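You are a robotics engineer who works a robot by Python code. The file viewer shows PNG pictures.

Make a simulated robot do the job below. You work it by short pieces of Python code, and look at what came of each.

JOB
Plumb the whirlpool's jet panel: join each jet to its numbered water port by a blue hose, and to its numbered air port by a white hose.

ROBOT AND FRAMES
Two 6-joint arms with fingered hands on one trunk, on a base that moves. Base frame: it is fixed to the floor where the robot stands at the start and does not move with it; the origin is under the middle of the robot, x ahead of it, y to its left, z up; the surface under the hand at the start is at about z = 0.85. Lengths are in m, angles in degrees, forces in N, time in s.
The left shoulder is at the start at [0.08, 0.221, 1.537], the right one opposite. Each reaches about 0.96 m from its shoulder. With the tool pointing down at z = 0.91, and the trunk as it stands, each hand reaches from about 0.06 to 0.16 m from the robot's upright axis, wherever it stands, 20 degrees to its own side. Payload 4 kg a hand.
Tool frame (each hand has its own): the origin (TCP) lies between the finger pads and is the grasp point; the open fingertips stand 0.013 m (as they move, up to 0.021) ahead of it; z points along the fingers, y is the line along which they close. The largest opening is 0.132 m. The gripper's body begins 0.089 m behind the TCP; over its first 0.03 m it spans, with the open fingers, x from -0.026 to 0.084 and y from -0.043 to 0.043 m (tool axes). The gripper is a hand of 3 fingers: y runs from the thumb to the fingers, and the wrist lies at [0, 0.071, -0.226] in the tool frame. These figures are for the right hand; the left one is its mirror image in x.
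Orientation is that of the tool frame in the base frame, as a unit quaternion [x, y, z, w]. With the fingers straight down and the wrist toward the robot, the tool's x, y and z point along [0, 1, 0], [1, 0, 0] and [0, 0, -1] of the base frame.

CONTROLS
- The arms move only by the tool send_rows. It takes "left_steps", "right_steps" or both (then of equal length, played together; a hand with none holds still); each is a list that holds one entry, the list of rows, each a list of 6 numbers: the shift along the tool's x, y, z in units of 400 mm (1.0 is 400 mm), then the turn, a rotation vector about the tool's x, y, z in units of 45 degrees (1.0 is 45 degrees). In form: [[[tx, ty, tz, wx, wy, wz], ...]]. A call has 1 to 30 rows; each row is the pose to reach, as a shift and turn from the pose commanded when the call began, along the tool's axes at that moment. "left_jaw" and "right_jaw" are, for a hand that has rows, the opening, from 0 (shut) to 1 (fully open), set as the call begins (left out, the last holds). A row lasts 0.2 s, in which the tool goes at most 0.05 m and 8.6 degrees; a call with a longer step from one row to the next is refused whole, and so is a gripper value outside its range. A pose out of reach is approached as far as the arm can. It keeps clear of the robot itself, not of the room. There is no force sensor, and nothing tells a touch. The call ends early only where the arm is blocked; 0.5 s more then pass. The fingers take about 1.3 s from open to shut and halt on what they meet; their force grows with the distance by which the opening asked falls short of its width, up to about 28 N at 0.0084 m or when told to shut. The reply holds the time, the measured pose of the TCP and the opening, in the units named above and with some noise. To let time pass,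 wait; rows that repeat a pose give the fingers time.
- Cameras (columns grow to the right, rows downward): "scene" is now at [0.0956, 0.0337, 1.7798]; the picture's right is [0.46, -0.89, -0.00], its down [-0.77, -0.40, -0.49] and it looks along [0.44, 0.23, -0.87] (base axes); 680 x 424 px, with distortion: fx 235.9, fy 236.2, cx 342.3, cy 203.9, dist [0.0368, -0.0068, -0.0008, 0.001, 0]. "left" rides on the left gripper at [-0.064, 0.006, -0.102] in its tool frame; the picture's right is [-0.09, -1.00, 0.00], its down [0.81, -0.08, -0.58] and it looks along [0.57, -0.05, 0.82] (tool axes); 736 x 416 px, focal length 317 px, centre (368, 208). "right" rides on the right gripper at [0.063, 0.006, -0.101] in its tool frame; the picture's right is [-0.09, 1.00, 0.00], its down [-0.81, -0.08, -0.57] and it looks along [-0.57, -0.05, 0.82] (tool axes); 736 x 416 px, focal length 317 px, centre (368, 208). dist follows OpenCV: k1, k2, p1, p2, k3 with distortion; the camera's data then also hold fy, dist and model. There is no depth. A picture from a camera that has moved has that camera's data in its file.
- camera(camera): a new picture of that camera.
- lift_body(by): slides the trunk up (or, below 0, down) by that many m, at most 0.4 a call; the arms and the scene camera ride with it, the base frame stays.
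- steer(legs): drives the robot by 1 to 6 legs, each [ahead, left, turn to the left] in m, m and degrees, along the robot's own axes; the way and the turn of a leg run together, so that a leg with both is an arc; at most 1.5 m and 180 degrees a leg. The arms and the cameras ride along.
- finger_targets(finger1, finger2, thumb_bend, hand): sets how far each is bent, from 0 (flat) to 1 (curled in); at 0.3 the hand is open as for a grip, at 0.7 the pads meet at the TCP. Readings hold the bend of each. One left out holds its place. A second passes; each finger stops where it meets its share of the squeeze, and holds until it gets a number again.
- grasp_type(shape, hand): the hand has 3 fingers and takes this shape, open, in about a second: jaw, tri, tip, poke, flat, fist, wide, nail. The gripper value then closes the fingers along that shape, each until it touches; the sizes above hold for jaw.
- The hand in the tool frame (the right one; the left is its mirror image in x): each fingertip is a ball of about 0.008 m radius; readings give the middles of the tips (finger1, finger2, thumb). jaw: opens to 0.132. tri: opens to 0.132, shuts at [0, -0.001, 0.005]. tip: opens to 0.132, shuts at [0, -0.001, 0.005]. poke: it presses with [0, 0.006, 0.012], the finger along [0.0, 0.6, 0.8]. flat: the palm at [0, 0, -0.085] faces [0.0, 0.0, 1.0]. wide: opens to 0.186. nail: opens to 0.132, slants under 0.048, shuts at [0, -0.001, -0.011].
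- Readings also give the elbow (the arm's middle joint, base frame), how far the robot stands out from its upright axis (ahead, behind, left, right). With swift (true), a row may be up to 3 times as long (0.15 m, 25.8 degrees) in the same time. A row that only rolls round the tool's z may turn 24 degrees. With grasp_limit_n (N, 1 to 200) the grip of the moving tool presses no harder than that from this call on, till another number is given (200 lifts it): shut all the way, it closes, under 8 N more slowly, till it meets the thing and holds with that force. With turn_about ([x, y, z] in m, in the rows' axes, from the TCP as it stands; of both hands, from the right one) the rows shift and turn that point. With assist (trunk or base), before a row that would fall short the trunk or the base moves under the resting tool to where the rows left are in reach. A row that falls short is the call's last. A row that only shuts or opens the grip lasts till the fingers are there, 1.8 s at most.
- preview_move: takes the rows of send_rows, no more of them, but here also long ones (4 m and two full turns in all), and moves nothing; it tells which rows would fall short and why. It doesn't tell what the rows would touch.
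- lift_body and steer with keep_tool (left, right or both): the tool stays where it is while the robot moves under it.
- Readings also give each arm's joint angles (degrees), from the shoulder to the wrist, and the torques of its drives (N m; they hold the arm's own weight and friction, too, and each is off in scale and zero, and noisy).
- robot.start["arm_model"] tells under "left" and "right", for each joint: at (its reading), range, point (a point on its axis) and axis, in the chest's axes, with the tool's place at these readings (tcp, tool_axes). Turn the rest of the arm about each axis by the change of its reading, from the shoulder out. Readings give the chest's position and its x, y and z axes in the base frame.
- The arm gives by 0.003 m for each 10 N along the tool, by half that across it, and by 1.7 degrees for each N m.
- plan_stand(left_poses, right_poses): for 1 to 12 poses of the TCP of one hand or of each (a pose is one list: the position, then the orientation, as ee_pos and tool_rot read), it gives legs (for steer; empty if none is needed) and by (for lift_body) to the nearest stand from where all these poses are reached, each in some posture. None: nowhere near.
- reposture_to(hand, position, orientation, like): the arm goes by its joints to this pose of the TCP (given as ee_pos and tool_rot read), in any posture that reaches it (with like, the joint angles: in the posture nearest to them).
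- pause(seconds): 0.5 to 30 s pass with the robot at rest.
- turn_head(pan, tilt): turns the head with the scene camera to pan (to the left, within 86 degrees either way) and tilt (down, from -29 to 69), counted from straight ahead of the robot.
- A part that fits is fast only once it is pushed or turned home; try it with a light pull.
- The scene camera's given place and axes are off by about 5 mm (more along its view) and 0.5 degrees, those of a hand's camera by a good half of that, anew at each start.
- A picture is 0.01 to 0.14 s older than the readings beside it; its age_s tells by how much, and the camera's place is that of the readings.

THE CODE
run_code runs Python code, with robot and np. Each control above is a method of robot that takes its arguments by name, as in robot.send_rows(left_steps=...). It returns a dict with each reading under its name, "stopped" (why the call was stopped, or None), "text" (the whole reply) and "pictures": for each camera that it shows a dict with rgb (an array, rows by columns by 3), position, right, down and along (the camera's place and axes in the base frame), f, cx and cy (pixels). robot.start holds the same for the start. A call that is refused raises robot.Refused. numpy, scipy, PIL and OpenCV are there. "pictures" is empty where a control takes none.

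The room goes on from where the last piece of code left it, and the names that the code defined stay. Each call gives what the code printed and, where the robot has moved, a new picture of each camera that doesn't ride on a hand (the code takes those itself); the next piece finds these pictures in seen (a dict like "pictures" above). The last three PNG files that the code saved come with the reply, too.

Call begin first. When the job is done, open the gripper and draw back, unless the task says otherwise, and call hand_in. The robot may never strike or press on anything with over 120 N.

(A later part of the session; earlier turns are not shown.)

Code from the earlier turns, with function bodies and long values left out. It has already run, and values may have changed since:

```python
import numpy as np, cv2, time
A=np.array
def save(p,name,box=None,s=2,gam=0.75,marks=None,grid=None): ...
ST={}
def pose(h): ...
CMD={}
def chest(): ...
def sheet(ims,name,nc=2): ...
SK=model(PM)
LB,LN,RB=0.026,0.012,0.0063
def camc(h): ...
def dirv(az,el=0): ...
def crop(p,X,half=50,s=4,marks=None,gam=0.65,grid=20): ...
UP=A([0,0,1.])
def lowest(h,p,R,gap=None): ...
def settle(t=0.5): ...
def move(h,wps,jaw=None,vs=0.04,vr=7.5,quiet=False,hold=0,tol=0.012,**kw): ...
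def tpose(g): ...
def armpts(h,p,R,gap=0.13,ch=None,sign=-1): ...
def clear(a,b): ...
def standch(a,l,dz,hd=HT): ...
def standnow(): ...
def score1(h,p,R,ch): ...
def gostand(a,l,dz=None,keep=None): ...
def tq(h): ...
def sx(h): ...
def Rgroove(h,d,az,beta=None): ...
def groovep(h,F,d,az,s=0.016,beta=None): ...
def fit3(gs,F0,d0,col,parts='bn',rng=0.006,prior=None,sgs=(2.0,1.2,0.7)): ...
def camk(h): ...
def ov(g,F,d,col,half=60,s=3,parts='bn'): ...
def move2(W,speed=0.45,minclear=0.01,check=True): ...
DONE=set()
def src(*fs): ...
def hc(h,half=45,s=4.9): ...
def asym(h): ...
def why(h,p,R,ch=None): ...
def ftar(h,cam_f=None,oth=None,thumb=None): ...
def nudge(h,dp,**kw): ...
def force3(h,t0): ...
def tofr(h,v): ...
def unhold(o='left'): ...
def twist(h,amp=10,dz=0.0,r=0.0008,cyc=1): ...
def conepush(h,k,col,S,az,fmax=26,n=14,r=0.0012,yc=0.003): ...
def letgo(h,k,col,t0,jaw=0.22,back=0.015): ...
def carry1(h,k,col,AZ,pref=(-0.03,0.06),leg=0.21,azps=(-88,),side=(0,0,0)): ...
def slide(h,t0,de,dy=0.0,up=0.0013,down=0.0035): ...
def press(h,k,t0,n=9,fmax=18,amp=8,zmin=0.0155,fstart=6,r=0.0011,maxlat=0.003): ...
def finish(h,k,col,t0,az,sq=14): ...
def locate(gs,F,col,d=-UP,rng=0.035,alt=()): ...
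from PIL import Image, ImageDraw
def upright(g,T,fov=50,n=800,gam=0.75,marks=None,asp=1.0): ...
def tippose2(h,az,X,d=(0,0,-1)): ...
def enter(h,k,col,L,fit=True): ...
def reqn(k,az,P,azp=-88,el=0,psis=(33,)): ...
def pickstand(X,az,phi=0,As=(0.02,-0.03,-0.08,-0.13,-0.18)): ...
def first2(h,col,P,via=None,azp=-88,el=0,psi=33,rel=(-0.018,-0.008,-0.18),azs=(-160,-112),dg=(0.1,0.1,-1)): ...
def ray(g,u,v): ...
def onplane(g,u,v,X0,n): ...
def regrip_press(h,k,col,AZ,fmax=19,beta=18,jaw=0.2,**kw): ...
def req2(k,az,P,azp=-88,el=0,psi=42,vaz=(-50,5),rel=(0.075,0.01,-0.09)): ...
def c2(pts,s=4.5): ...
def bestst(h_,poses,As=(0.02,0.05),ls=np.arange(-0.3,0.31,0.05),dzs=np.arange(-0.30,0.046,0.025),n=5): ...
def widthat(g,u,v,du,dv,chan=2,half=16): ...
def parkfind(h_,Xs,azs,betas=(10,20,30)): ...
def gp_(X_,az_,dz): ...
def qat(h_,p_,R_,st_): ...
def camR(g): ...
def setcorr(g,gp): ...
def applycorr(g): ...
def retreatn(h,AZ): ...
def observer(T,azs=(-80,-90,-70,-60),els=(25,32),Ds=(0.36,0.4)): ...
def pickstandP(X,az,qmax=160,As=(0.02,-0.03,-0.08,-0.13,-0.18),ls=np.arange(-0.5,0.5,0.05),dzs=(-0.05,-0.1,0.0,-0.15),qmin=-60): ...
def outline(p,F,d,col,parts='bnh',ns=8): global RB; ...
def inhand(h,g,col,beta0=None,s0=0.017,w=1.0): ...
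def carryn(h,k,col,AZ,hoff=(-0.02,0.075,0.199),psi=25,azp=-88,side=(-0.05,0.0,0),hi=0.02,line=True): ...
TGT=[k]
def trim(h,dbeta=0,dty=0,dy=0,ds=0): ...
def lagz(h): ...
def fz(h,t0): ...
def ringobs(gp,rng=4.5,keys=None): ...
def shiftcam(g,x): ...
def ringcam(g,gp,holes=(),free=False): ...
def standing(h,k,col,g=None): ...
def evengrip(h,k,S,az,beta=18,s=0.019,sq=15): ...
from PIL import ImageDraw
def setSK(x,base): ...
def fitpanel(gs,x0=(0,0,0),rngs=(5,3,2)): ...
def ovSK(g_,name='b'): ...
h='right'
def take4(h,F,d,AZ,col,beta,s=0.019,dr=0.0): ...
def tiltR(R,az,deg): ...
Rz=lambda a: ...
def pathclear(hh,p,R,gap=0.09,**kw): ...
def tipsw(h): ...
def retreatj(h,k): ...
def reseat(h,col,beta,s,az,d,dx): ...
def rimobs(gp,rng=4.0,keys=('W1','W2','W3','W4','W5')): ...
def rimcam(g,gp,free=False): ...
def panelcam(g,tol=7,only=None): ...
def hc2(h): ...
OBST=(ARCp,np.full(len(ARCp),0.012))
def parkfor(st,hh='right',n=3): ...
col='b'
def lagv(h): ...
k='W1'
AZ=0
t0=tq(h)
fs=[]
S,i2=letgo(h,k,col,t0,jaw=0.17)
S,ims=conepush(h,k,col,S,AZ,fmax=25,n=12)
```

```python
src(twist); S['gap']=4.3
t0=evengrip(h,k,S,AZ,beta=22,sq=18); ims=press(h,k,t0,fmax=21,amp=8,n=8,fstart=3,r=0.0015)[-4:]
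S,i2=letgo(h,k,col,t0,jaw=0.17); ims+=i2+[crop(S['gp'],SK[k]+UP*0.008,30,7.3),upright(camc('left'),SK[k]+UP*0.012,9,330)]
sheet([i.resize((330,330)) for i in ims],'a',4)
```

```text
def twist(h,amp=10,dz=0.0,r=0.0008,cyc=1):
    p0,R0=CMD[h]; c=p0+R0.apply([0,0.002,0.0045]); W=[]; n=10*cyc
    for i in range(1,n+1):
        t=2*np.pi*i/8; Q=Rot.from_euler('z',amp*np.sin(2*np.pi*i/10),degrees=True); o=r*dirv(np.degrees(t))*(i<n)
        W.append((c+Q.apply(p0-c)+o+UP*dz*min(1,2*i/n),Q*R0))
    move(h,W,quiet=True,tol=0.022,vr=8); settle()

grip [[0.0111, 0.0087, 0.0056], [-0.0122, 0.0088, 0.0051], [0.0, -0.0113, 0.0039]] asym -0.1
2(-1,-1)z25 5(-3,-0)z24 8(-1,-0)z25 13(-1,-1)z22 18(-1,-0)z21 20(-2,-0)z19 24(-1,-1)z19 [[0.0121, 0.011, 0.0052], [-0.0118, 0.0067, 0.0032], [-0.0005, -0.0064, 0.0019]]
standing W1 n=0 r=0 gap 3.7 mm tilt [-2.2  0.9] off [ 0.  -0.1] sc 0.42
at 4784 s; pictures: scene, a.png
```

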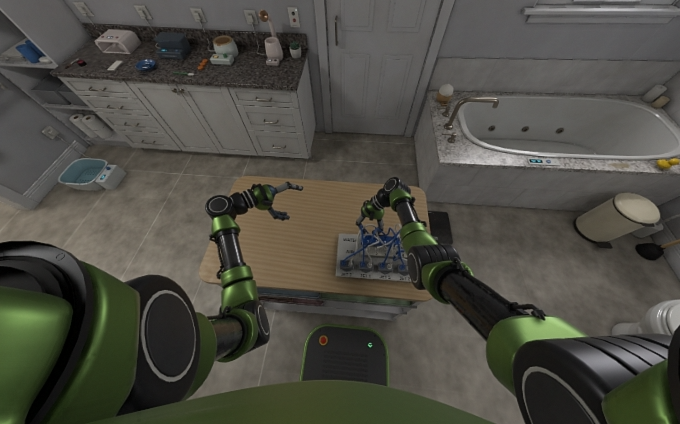

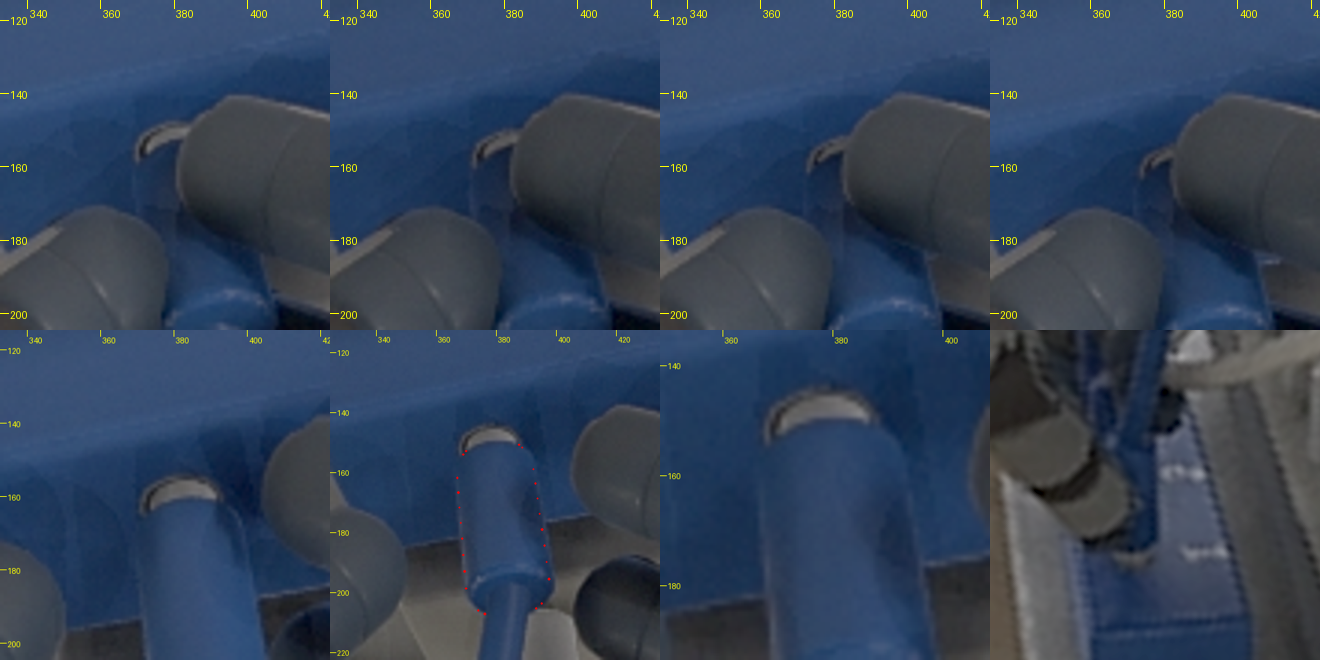

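```python
def conepush2(h,k,col,S,az,fmax=24,n=14,r=0.0012,yc=0.003,tight=0.72,zmin=0.0195):
    R=Rgroove(h,-UP,az,1.0); top=SK[k]+UP*(S['gap']/1000+LB); pw=top+UP*0.0095-R.apply([0,yc,0.0047])
    tp,tR=tpose(S['gp']); p0,R0=CMD[h]; move2({h:(p0+R0.apply(tR.inv().apply(pw-tp)),R0*(tR.inv()*R))},speed=0.25); settle()
    ims=[hc(h,45,3.67)]; move(h,CMD[h],quiet=True,grasp_limit_n=25); ftar(h,tight,tight,tight-0.005); settle(); t0=tq(h); ims.append(hc(h,45,3.67)); print(ST[h+'_fingertips'])
    log=[]; f=0; i2=[]
    for i in range(n):
        if f>5: twist(h,0,-0.0022,r=r)
        else: nudge(h,[0,0,-0.0025],vs=0.002,quiet=True); settle()
        f=fz(h,t0); z=pose(h)[0][2]-SK[k][2]; log.append('%.0f(%.0f,%.0f)z%.0f'%(f,*tofr(h,force3(h,t0))[:2],z*1000)); i2.append(hc(h,45,3.67))
        if f>fmax or z<zmin: break
    print(' '.join(log),ST[h+'_fingertips'])
    nudge(h,[0,0,0.0006*f],vs=0.004,quiet=True); move(h,CMD[h],jaw=0.17,hold=4,quiet=True,grasp_limit_n=200); settle()
    S=standing(h,k,col); return S,ims+i2[1::2][-5:]+[S['im']]
S,ims=conepush2(h,k,col,S,AZ); sheet([i.resize((330,330)) for i in ims]+[upright(camc('left'),SK[k]+UP*0.015,12,330)],'a',4)
```

```text
[[0.0116, 0.0045, 0.0026], [-0.0115, 0.0092, 0.0034], [-0.0003, -0.0105, 0.0033]]
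1(-2,-0)z42 3(-0,-0)z40 3(-2,-1)z39 3(-2,-2)z36 5(-2,-1)z35 10(-1,-3)z33 14(1,-4)z34 16(-1,-4)z34 19(-1,-2)z33 20(-1,-3)z31 19(-1,-3)z29 22(-3,-3)z29 27(-1,-3)z29 [[0.0121, 0.0051, 0.0014], [-0.012, 0.0036, 0.0009], [-0.0002, -0.011, 0.0047]]
standing W1 n=0 r=0 gap 3.5 mm tilt [1.2 9.6] off [ 0.4 -0.3] sc 0.25
at 4823 s; pictures: scene, a.png
```

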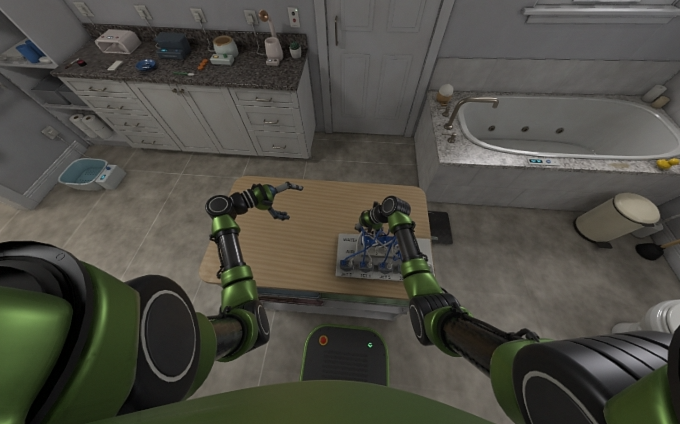

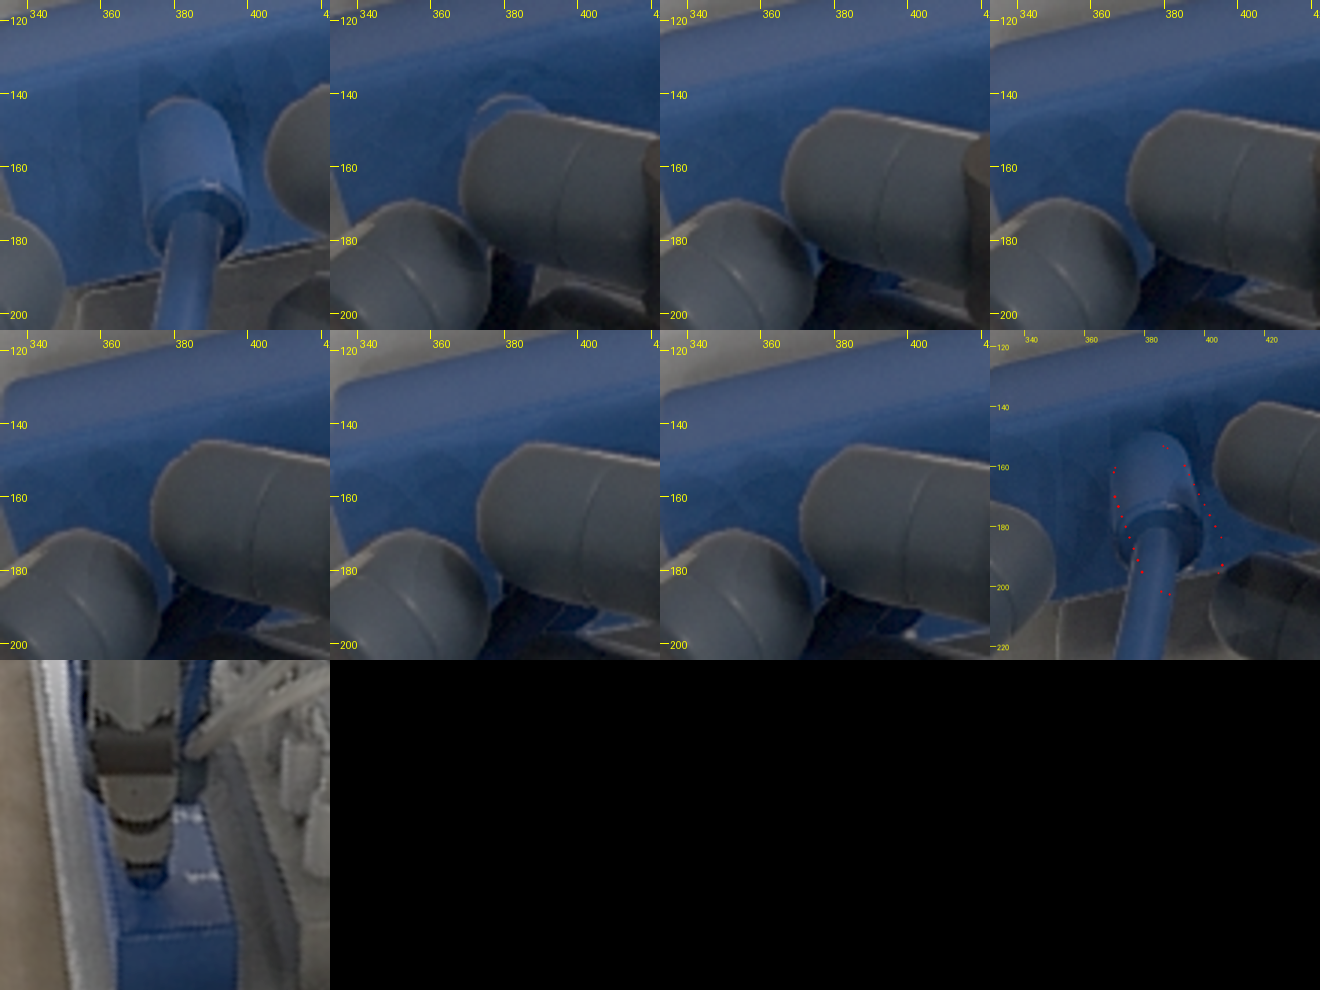

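```python
p0,R0=CMD[h]; move2({h:[(p0+dirv(AZ)*0.025+UP*0.005,R0)]},speed=0.15)
for beta in(34,30,26,22):
    p,R=groovep(h,SK[k],-UP,AZ-12,s=0.019,beta=beta); P=p+dirv(AZ-12)*0.03+UP*0.016
    if score1(h,P,R,chest())>4: break
print(beta); move2({h:(P,R)},speed=0.3); settle()
g=camc(h); g1=applycorr(g); save(g1,'r'); sheet([crop(g1,SK[k]+UP*0.008,30,7.9),upright(camc('left'),SK[k]+UP*0.012,9,474)],'a',2)
```

```text
26
at 4829 s; pictures: scene, r.png, a.png
```

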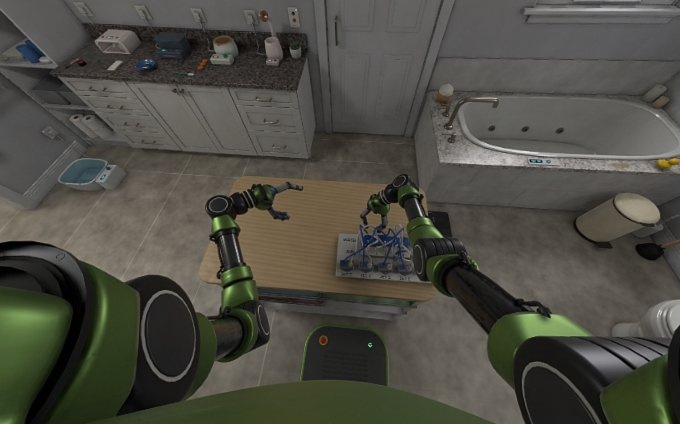

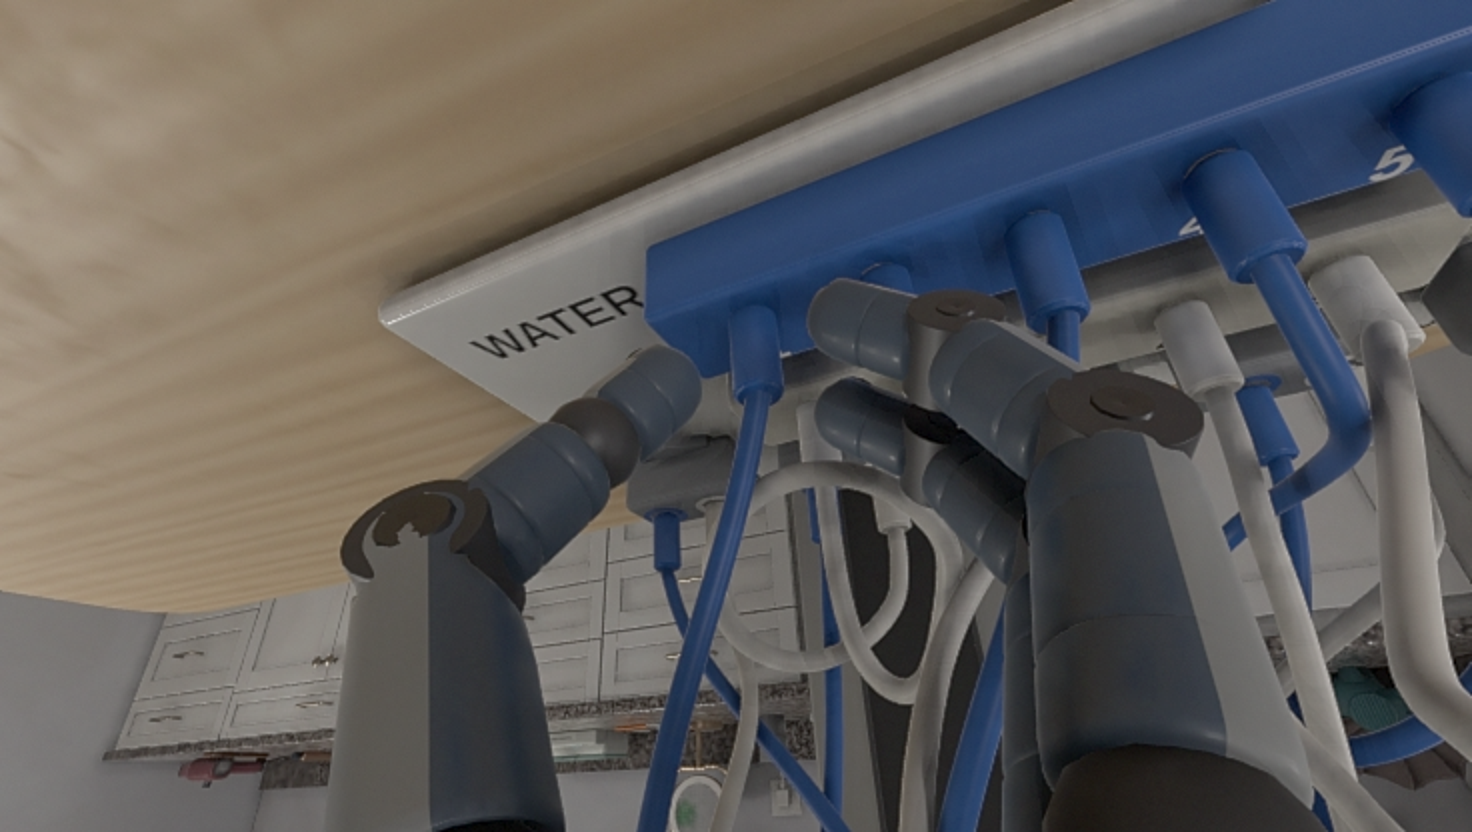

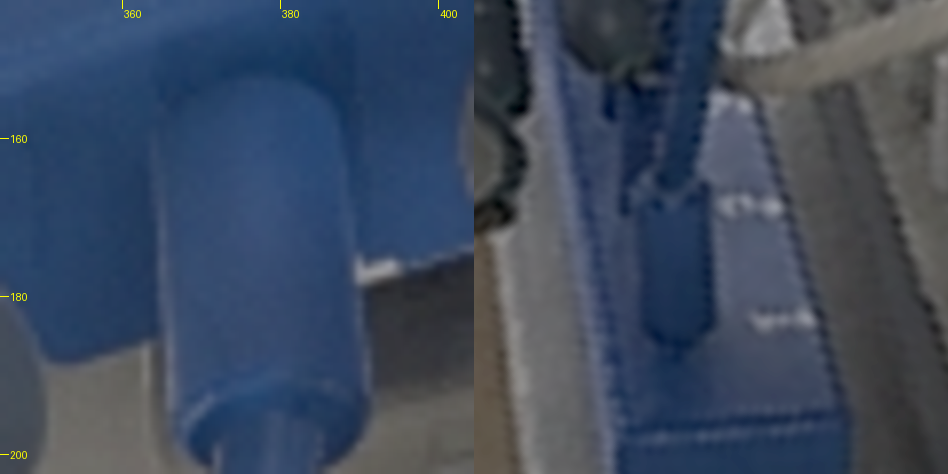

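```python
DONE.add('W1'); TGT[0]=None; p0,R0=CMD[h]
move(h,[(p0+A([0.012,-0.003,0.012]),tiltR(R0,-12,4)),(p0+A([0.035,-0.012,0.035]),tiltR(R0,-12,8))],vs=0.006,vr=3,quiet=True)
move(h,CMD[h],jaw=0.8,hold=4,quiet=True,grasp_limit_n=200)
print(standnow(),CMD['left'][0])
for st in[(0.018,-0.025,0.044),(0.018,-0.08,-0.03),(0.018,-0.08,-0.07),(0.018,-0.14,-0.07),(0.018,-0.14,-0.1)]:
    print(st,why(h,*CMD[h],standch(*st)),[[why(h,*groovep(h,A([0.60,y_,0.905]),-UP,az_,beta=b_),standch(*st)) for y_ in(-0.03,-0.1,-0.17)] for az_,b_ in((-10,35),(-20,40),(-25,45))])
```

```text
(np.float64(0.003967023986578268), np.float64(-0.024711793150030872), 0.04479999999999995, 7.4) [0.5325 0.2839 1.0949]
(0.018, -0.025, 0.044)   26r  [['  --- ', '  --- ', '  --- '], ['  --- ', '  --- ', '  --- '], ['  --- ', '  --- ', '  --- ']]
(0.018, -0.08, -0.03)   276  [['  --- ', '   2r ', '   6r '], ['  --- ', '   1r ', '   3r '], ['  --- ', '  --- ', '  --- ']]
(0.018, -0.08, -0.07)   236  [['   7r ', '  15r ', '  126 '], ['   8r ', '  14r ', '  156 '], ['   4r ', '   9r ', '  11r ']]
(0.018, -0.14, -0.07)   286  [['   1r ', '  12r ', '  166 '], ['   3r ', '  13r ', '  19r '], ['   0r ', '   9r ', '  14r ']]
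(0.018, -0.14, -0.1)   246  [['   9r ', '  196 ', '  126 '], ['  12r ', '  22r ', '  166 '], ['   9r ', '  18r ', '  186 ']]
at 4833 s; pictures: scene
```

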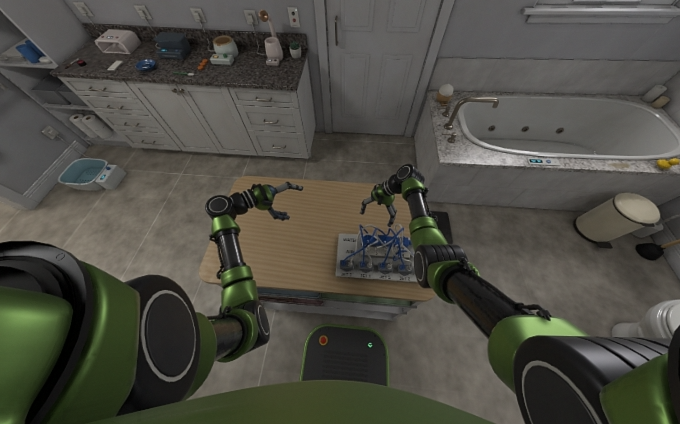

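```python
st=(0.018,-0.10,-0.08); ch=standch(*st)
VP=[groovep(h,A([0.595,y_,0.905]),-UP,az_,beta=38) for y_,az_ in((-0.035,-10),(-0.10,-10),(-0.17,-18))]
print([why(h,*v_,ch) for v_ in VP],[round(clear(armpts(h,*v_,0.105,ch=ch),OBST),3) for v_ in VP],[round(lowest(h,*v_,0.105),3) for v_ in VP],round(clear(armpts(h,*CMD[h],0.105,ch=ch),OBST),3))
move2({'left':(CMD['left'][0]+A([0.0,0.10,0.07]),CMD['left'][1])},speed=0.6)
gostand(st[0],st[1],0.044,keep='right'); gostand(*st,keep='right'); print(CMD['left'][0],CMD[h][0])
GV=[]
for v_ in VP:
    move2({h:v_},speed=0.4); settle(0.7); GV.append(camk(h))
Image.fromarray(np.vstack([g_['rgb'][:300] for g_ in GV])).resize((1472,1800)).save('a.png')
```

```text
['   5r ', '  13r ', '  146 '] [np.float64(0.025), np.float64(0.043), np.float64(0.058)] [np.float64(0.905), np.float64(0.905), np.float64(0.905)] 0.022
stand [ 0.021 -0.097  0.044  7.2  ]
stand [ 0.021 -0.097 -0.08   7.2  ]
[0.5559 0.3123 1.0419] [ 0.6047 -0.0325  0.971 ]
at 4848 s; pictures: scene, a.png
```

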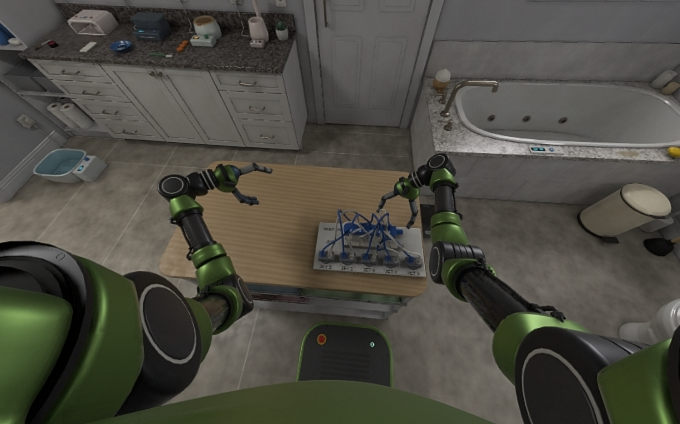

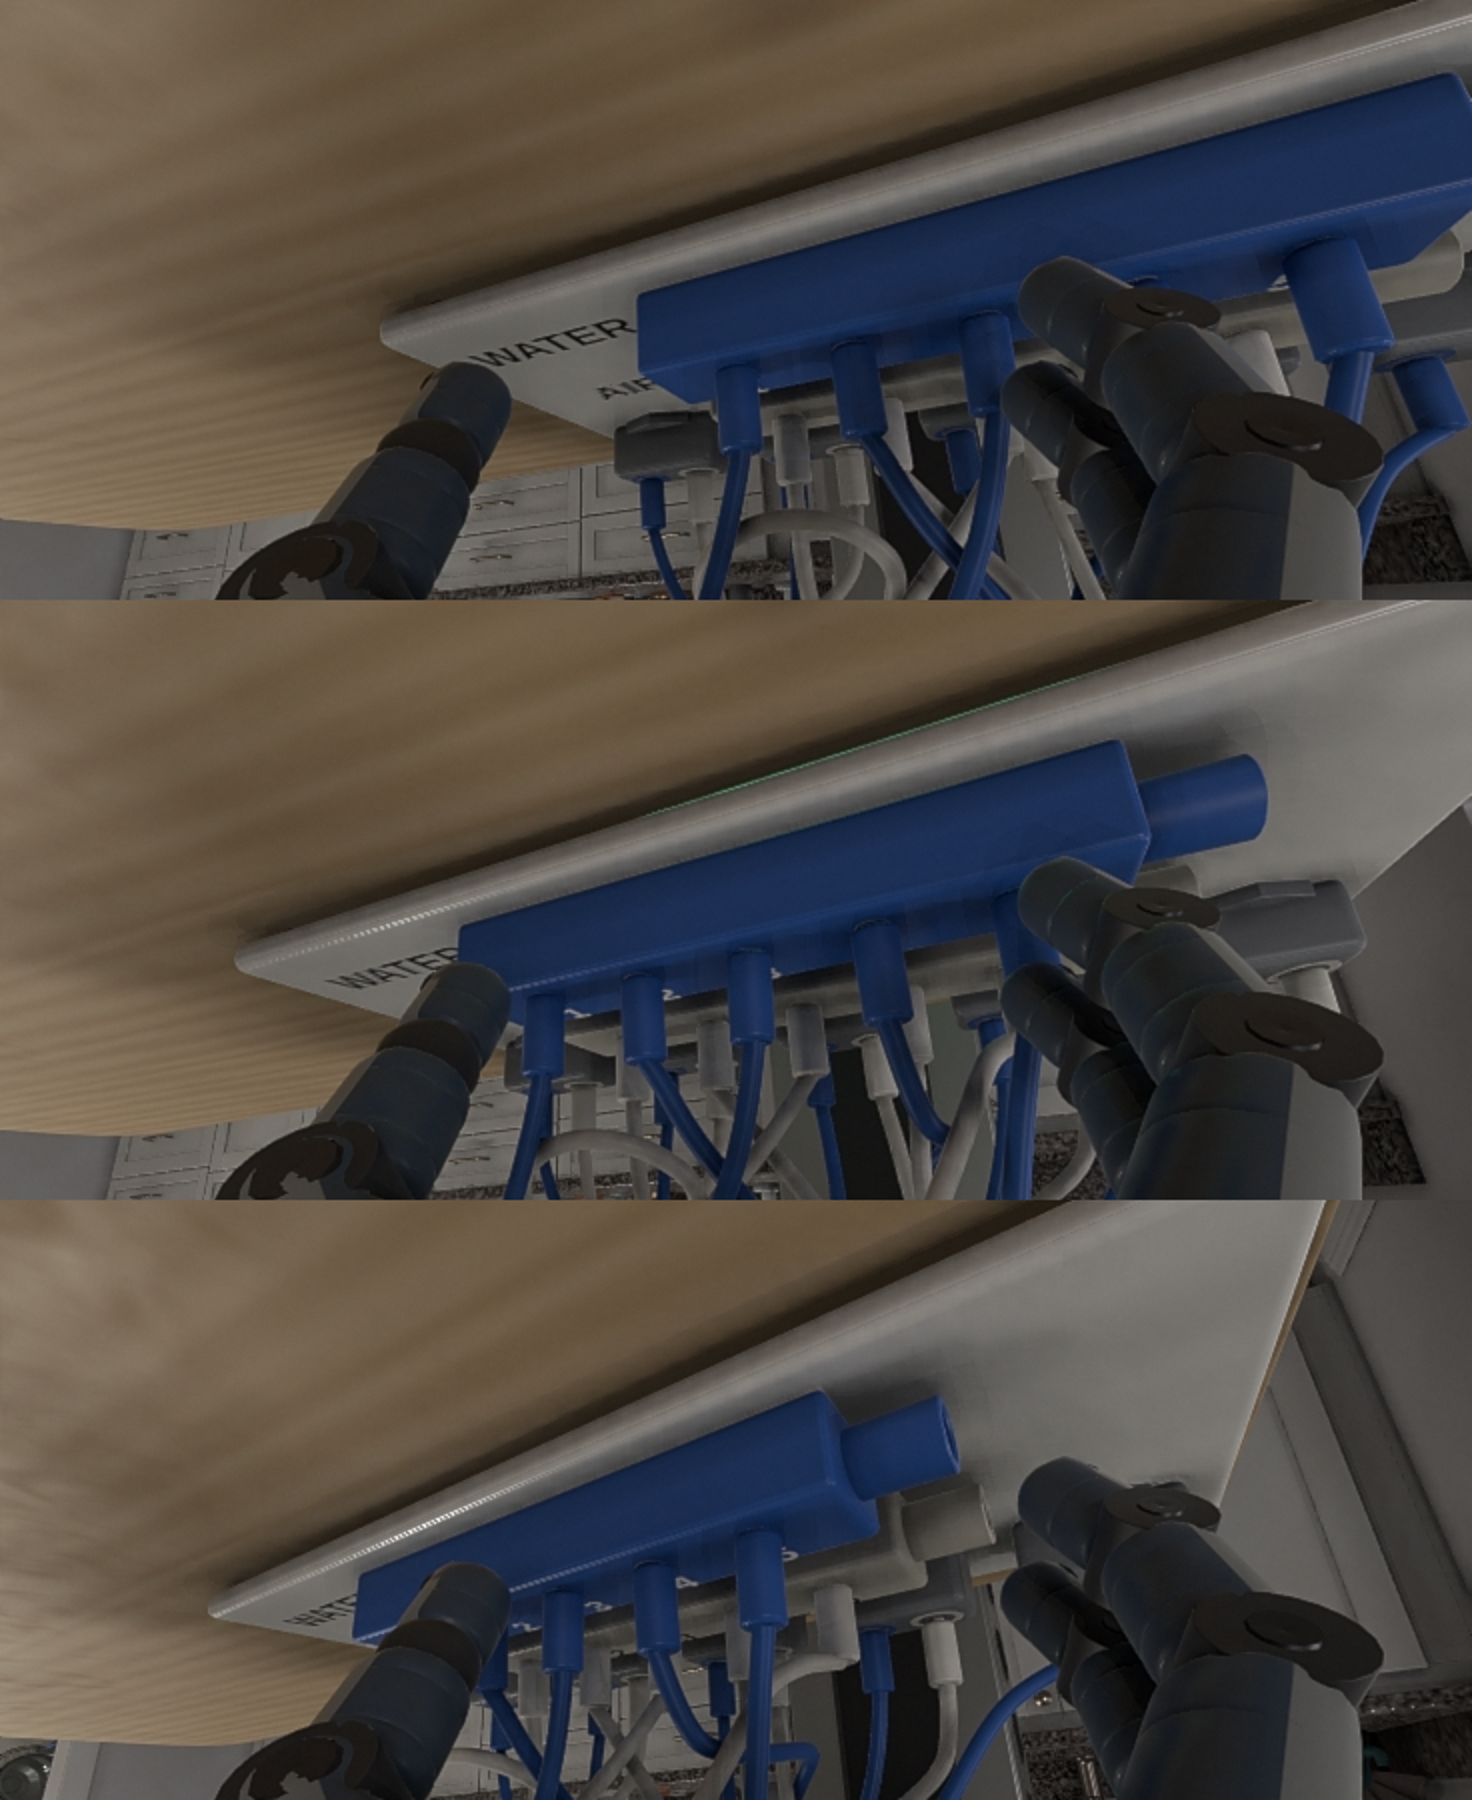

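```python
def foot(g_,k_,dp=A([-0.0025,-0.002,0.001]),n=300,fov=11):
    g1=dict(g_); g1['position']=A(g_['position'])+dp
    D_=np.linalg.norm(SK[k_]-A(g1['position'])); im=upright(g1,SK[k_]+UP*0.010,np.degrees(0.05/D_),n).convert('RGB')
    a=np.asarray(im).astype(float); lo,hi=np.percentile(a,(0.5,99.5)); im=Image.fromarray(np.clip((a-lo)/(hi-lo)*255,0,255).astype(np.uint8))
    ImageDraw.Draw(im).text((4,4),k_,fill='yellow'); return im
ims=[foot(GV[i],k_) for k_,i in(('W1',0),('W2',0),('W3',1),('W4',1),('W5',2),('A1',0),('A2',1),('A3',1),('A4',1),('A5',2),('A2',0),('A4',2),('J2w',2),('J2b',2),('J4w',1))]
sheet(ims,'a',5)
```

```text
at 4848 s; pictures: a.png
```

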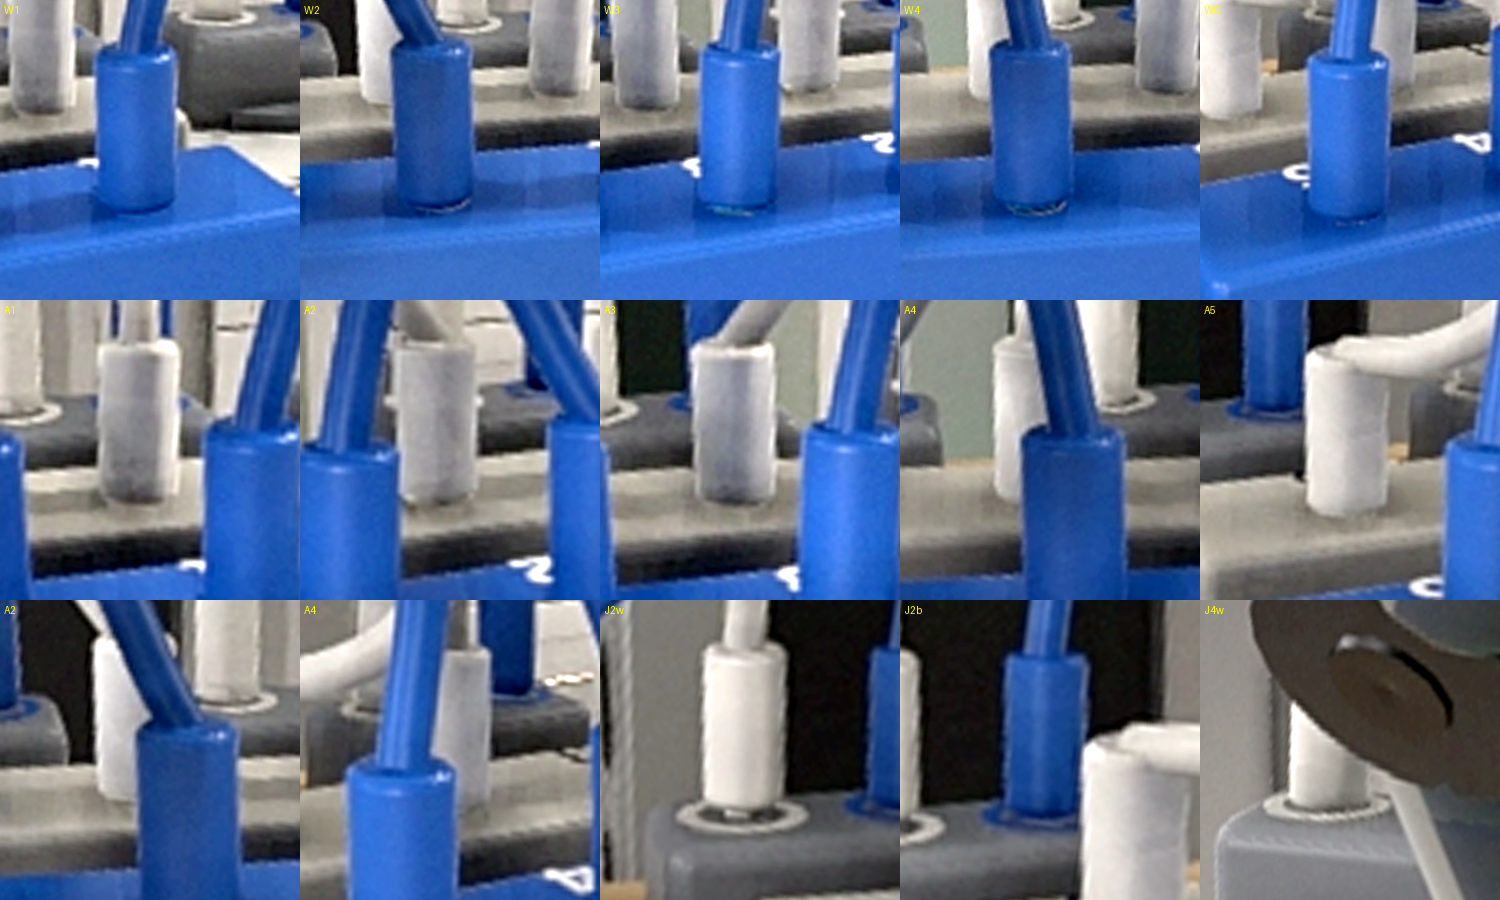

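```python
def snug(h,k,col,az,gs,beta=33,jaw=0.15,gap=0.001,fmax=11,F0=None,sq=13):
    F0=SK[k]+A([0.003,0.002,gap-0.001]) if F0 is None else F0
    move(h,CMD[h],jaw=jaw,hold=3,quiet=True,grasp_limit_n=200); e=dirv(az)
    p,R=groovep(h,F0,-UP,az,s=0.019,beta=beta); move2({h:(p+e*0.035+UP*0.01,R)},speed=0.4); settle(0.7); g=camk(h)
    F,d,sc=fit3(list(gs)+[g],F0,-UP,col,rng=0.004,sgs=(1.2,.7)); print('fit',((F-SK[k])*1000).round(1),d.round(2),'sc %.2f'%sc); ims=[ov(g,F,d,col,55,3,'b')]
    if np.linalg.norm(F-F0)>0.005 or sc<0.25: return None,ims
    p,R=groovep(h,F,-UP,az,s=0.019,beta=beta); move(h,[(p+e*0.015+UP*0.003,R),(p,R)],vs=0.003,quiet=True); settle(); ims.append(hc(h,45,3.67)); print('lag',lagv(h))
    for it in range(3):
        move(h,CMD[h],jaw=0,hold=6,grasp_limit_n=7,quiet=True); settle(); a=asym(h); print('grip',ST[h+'_fingertips'],'asym %.1f'%(a*1000))
        if abs(a)<0.0025 or it==2: break
        move(h,CMD[h],jaw=0.12,hold=3,quiet=True,grasp_limit_n=200); dv=CMD[h][1].apply([sx(h)*0.33*a,0,0]); dv[2]=0; nudge(h,dv,vs=0.002,quiet=True)
    t0=tq(h); move(h,CMD[h],jaw=0,hold=3,grasp_limit_n=sq,quiet=True); settle(); ims.append(hc(h,45,3.67))
    ims+=press(h,k,t0,n=5,fmax=fmax,amp=4,fstart=3,r=0.0009,zmin=0.014)[-1:]
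    move(h,CMD[h],jaw=jaw,hold=4,quiet=True,grasp_limit_n=200,tol=0.022); settle()
    nudge(h,UP*0.008,vs=0.003,quiet=True); nudge(h,e*0.035+UP*0.004,vs=0.005,quiet=True); settle(0.7); g=camk(h); ims.append(foot(g,k,SK[k]+UP*gap-F,330))
    return F,ims
print([why(h,*groovep(h,SK[k_]+A([dx,0,0]),-UP,3,s=0.019,beta=33)) for k_ in('W4','W2') for dx in(0,0.04)])
move2({h:groovep(h,A([0.60,-0.13,0.905]),-UP,-5,beta=35)},speed=0.4)
F,ims=snug(h,'W4','b',2,GV[1:]); sheet([i.resize((330,330)) for i in ims],'a',5); save(camc(h),'r')
```

```text
['   66 ', '  106 ', '  136 ', '  12r ']
fit [1.7 0.9 0.3] [-0.09  0.04 -1.  ] sc 0.28
lag [ 2.4  2.2 -1.2]
grip [[0.0113, 0.0089, 0.0057], [-0.0119, 0.0108, 0.0065], [-0.0001, -0.0105, 0.0043]] asym -1.9
5(0,-0)z23 9(-2,-0)z21 11(-2,-0)z20 [[0.0113, 0.0091, 0.006], [-0.0119, 0.0108, 0.0065], [-0.0002, -0.0093, 0.0029]]
at 4876 s; pictures: scene, a.png, r.png
```

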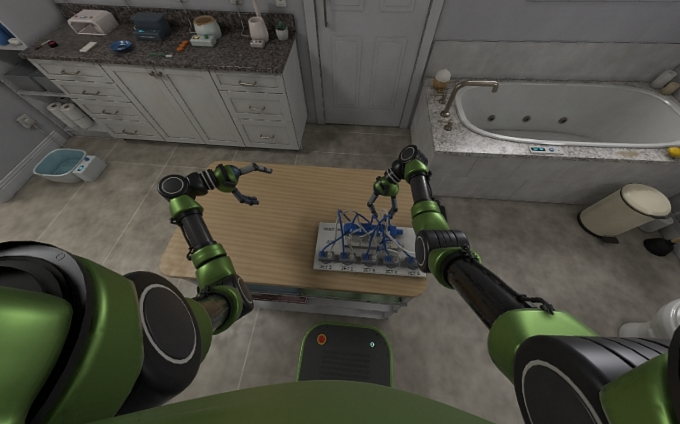

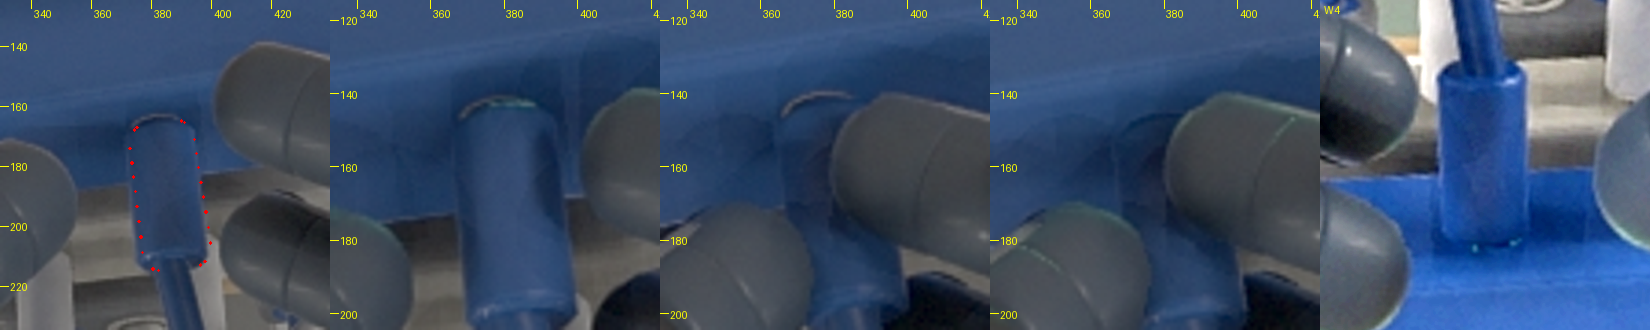

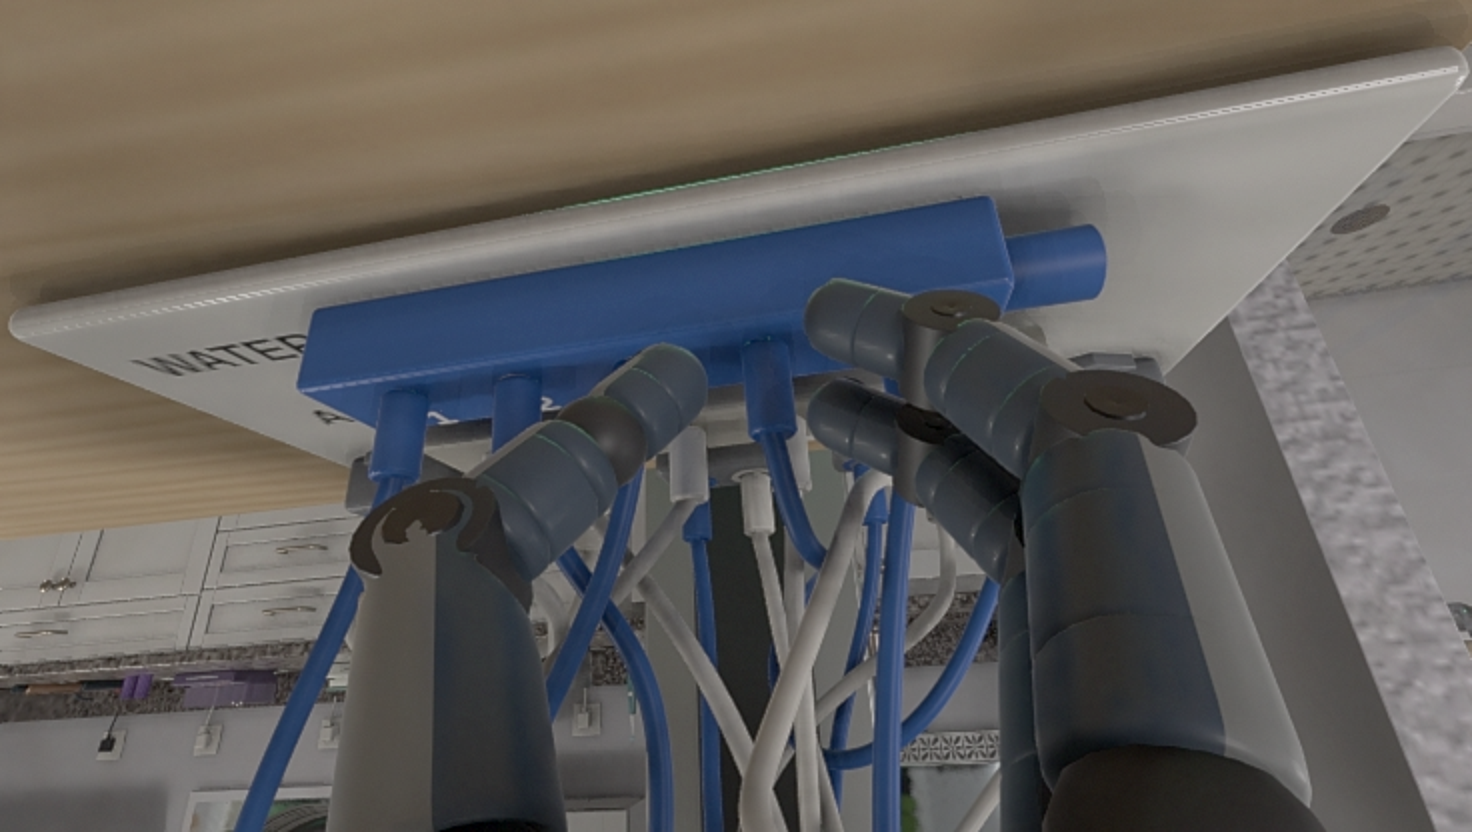

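```python
F,ims=snug(h,'W2','b',2,GV[:2]); 
move(h,CMD[h],jaw=0.8,hold=4,quiet=True,grasp_limit_n=200) if False else None
nudge(h,[0.008,0,0.004],vs=0.004,quiet=True) if score1(h,CMD[h][0]+A([0.008,0,0.004]),CMD[h][1],chest())>2 else None
move(h,CMD[h],jaw=0.8,hold=4,quiet=True,grasp_limit_n=200)
GV=[]
for y_,az_ in((-0.04,-10),(-0.085,-10),(-0.13,-12),(-0.17,-18)):
    move2({h:groovep(h,A([0.595,y_,0.905]),-UP,az_,beta=38)},speed=0.4); settle(0.7); GV.append(camk(h))
sheet([i.resize((300,300)) for i in ims]+[foot(GV[i],k_) for k_,i in(('W1',0),('W2',0),('W3',1),('W4',2),('W5',3),('A1',0),('A2',1),('A3',1),('A4',1),('A5',3),('A3',2),('A4',2),('J5w',1),('J5w',2),('J2w',3))],'a',5)
```

```text
fit [ 2.7 -0.5 -0.5] [-0.02  0.04 -1.  ] sc 0.31
lag [3.5 1.1 0.7]
grip [[0.0114, 0.0069, 0.0055], [-0.0118, 0.0141, 0.0049], [0.0004, -0.011, 0.0027]] asym -7.2
grip [[0.0128, 0.0091, 0.0056], [-0.0127, 0.0155, 0.0056], [0.0003, -0.0095, 0.0039]] asym -6.4
grip [[0.0123, 0.0088, 0.0058], [-0.0122, 0.0152, 0.0045], [-0.0002, -0.0102, 0.0039]] asym -6.4
4(-2,2)z22 8(-2,0)z23 13(-1,1)z21 [[0.0119, 0.0103, 0.005], [-0.0128, 0.0143, 0.0034], [-0.0006, -0.0092, 0.0022]]
at 4922 s; pictures: scene, a.png
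```

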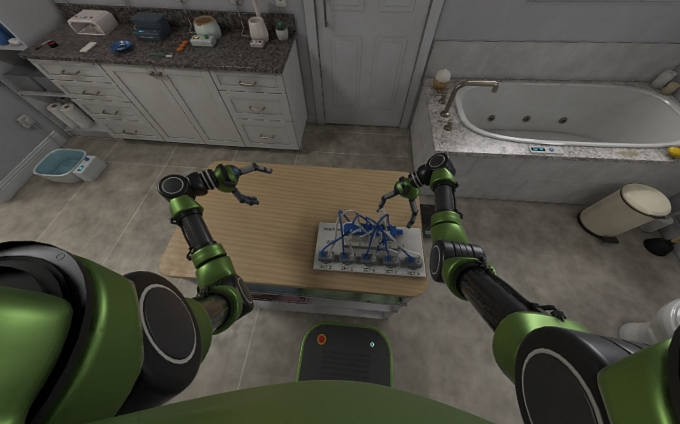

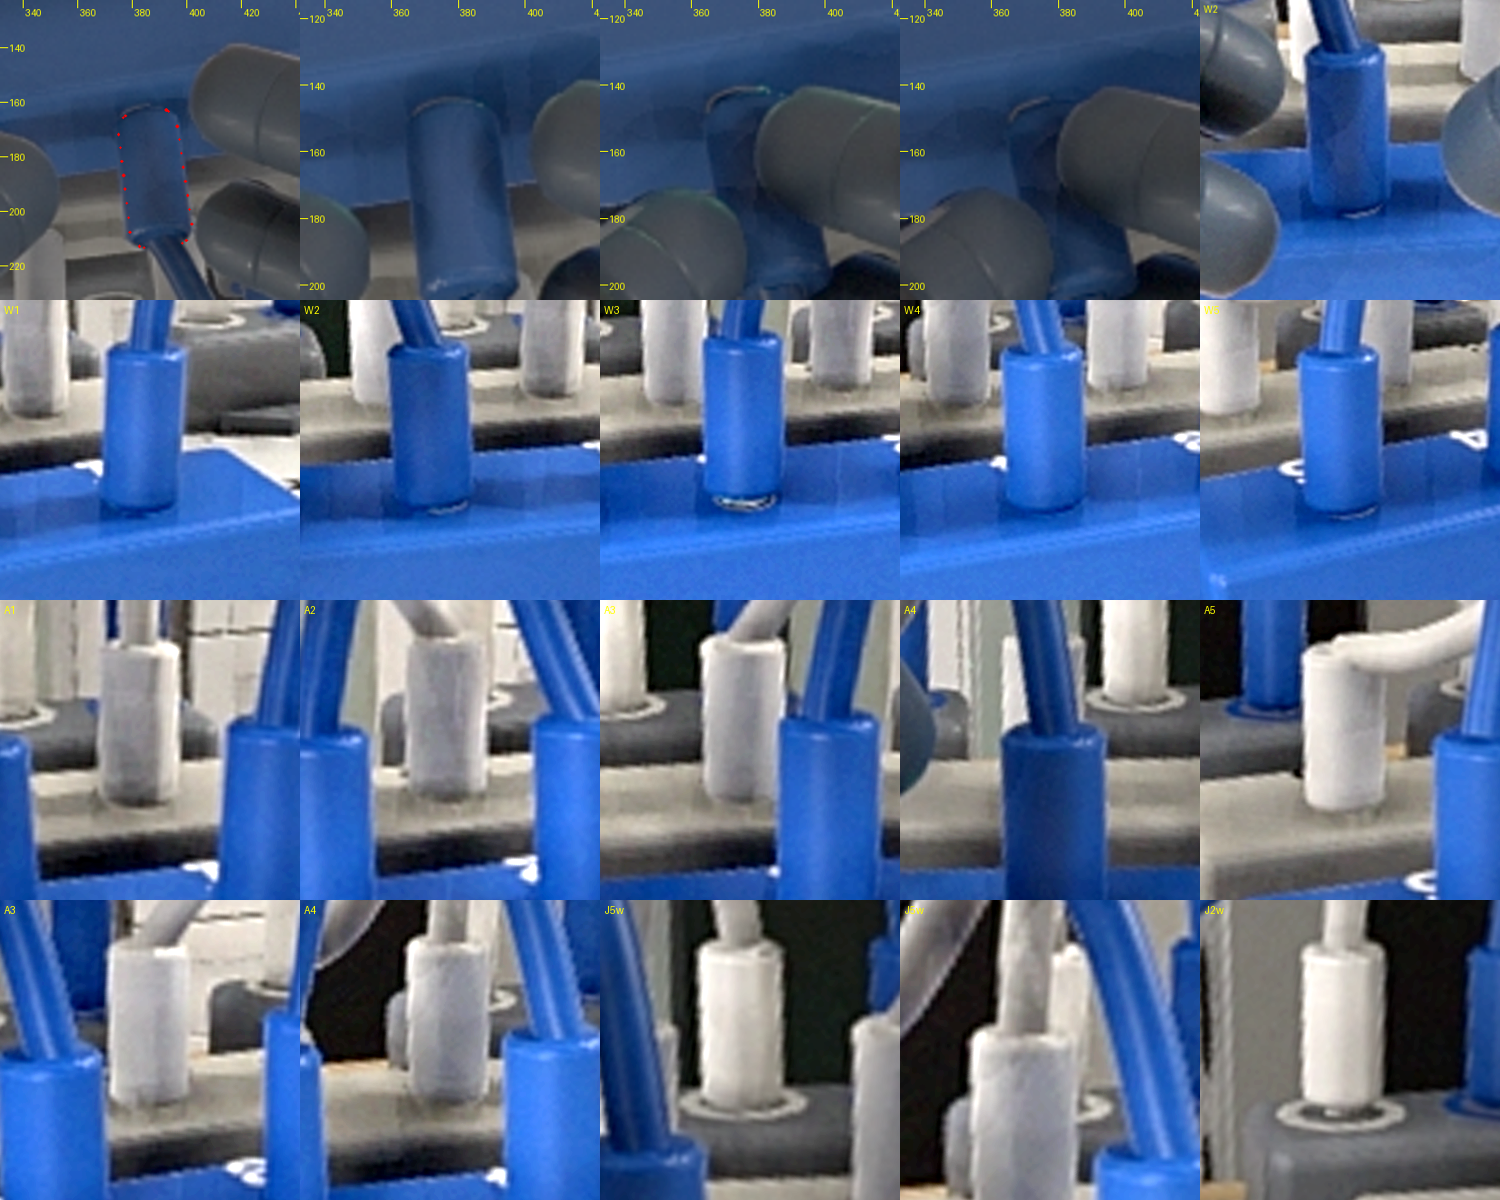

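```python
g=camk(h)
Image.fromarray(g['rgb']).save('/tmp/a.png')
s=robot.camera(camera='scene')['pictures']['scene']
Image.fromarray(s['rgb']).resize((1360,848)).save('/tmp/b.png')
print(pose(h))
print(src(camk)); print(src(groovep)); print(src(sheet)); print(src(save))
```

```text
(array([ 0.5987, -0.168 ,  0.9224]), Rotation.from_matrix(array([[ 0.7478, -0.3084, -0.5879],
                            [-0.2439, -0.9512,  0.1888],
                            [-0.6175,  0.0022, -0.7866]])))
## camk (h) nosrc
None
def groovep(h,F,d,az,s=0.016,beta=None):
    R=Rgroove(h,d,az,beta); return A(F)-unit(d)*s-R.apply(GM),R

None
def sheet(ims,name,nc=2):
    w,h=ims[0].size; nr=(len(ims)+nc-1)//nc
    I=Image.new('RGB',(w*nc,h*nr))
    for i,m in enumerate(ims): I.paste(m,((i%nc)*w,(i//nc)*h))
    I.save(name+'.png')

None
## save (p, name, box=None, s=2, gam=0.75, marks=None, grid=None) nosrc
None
at 4922 s; pictures: a.png, b.png
```

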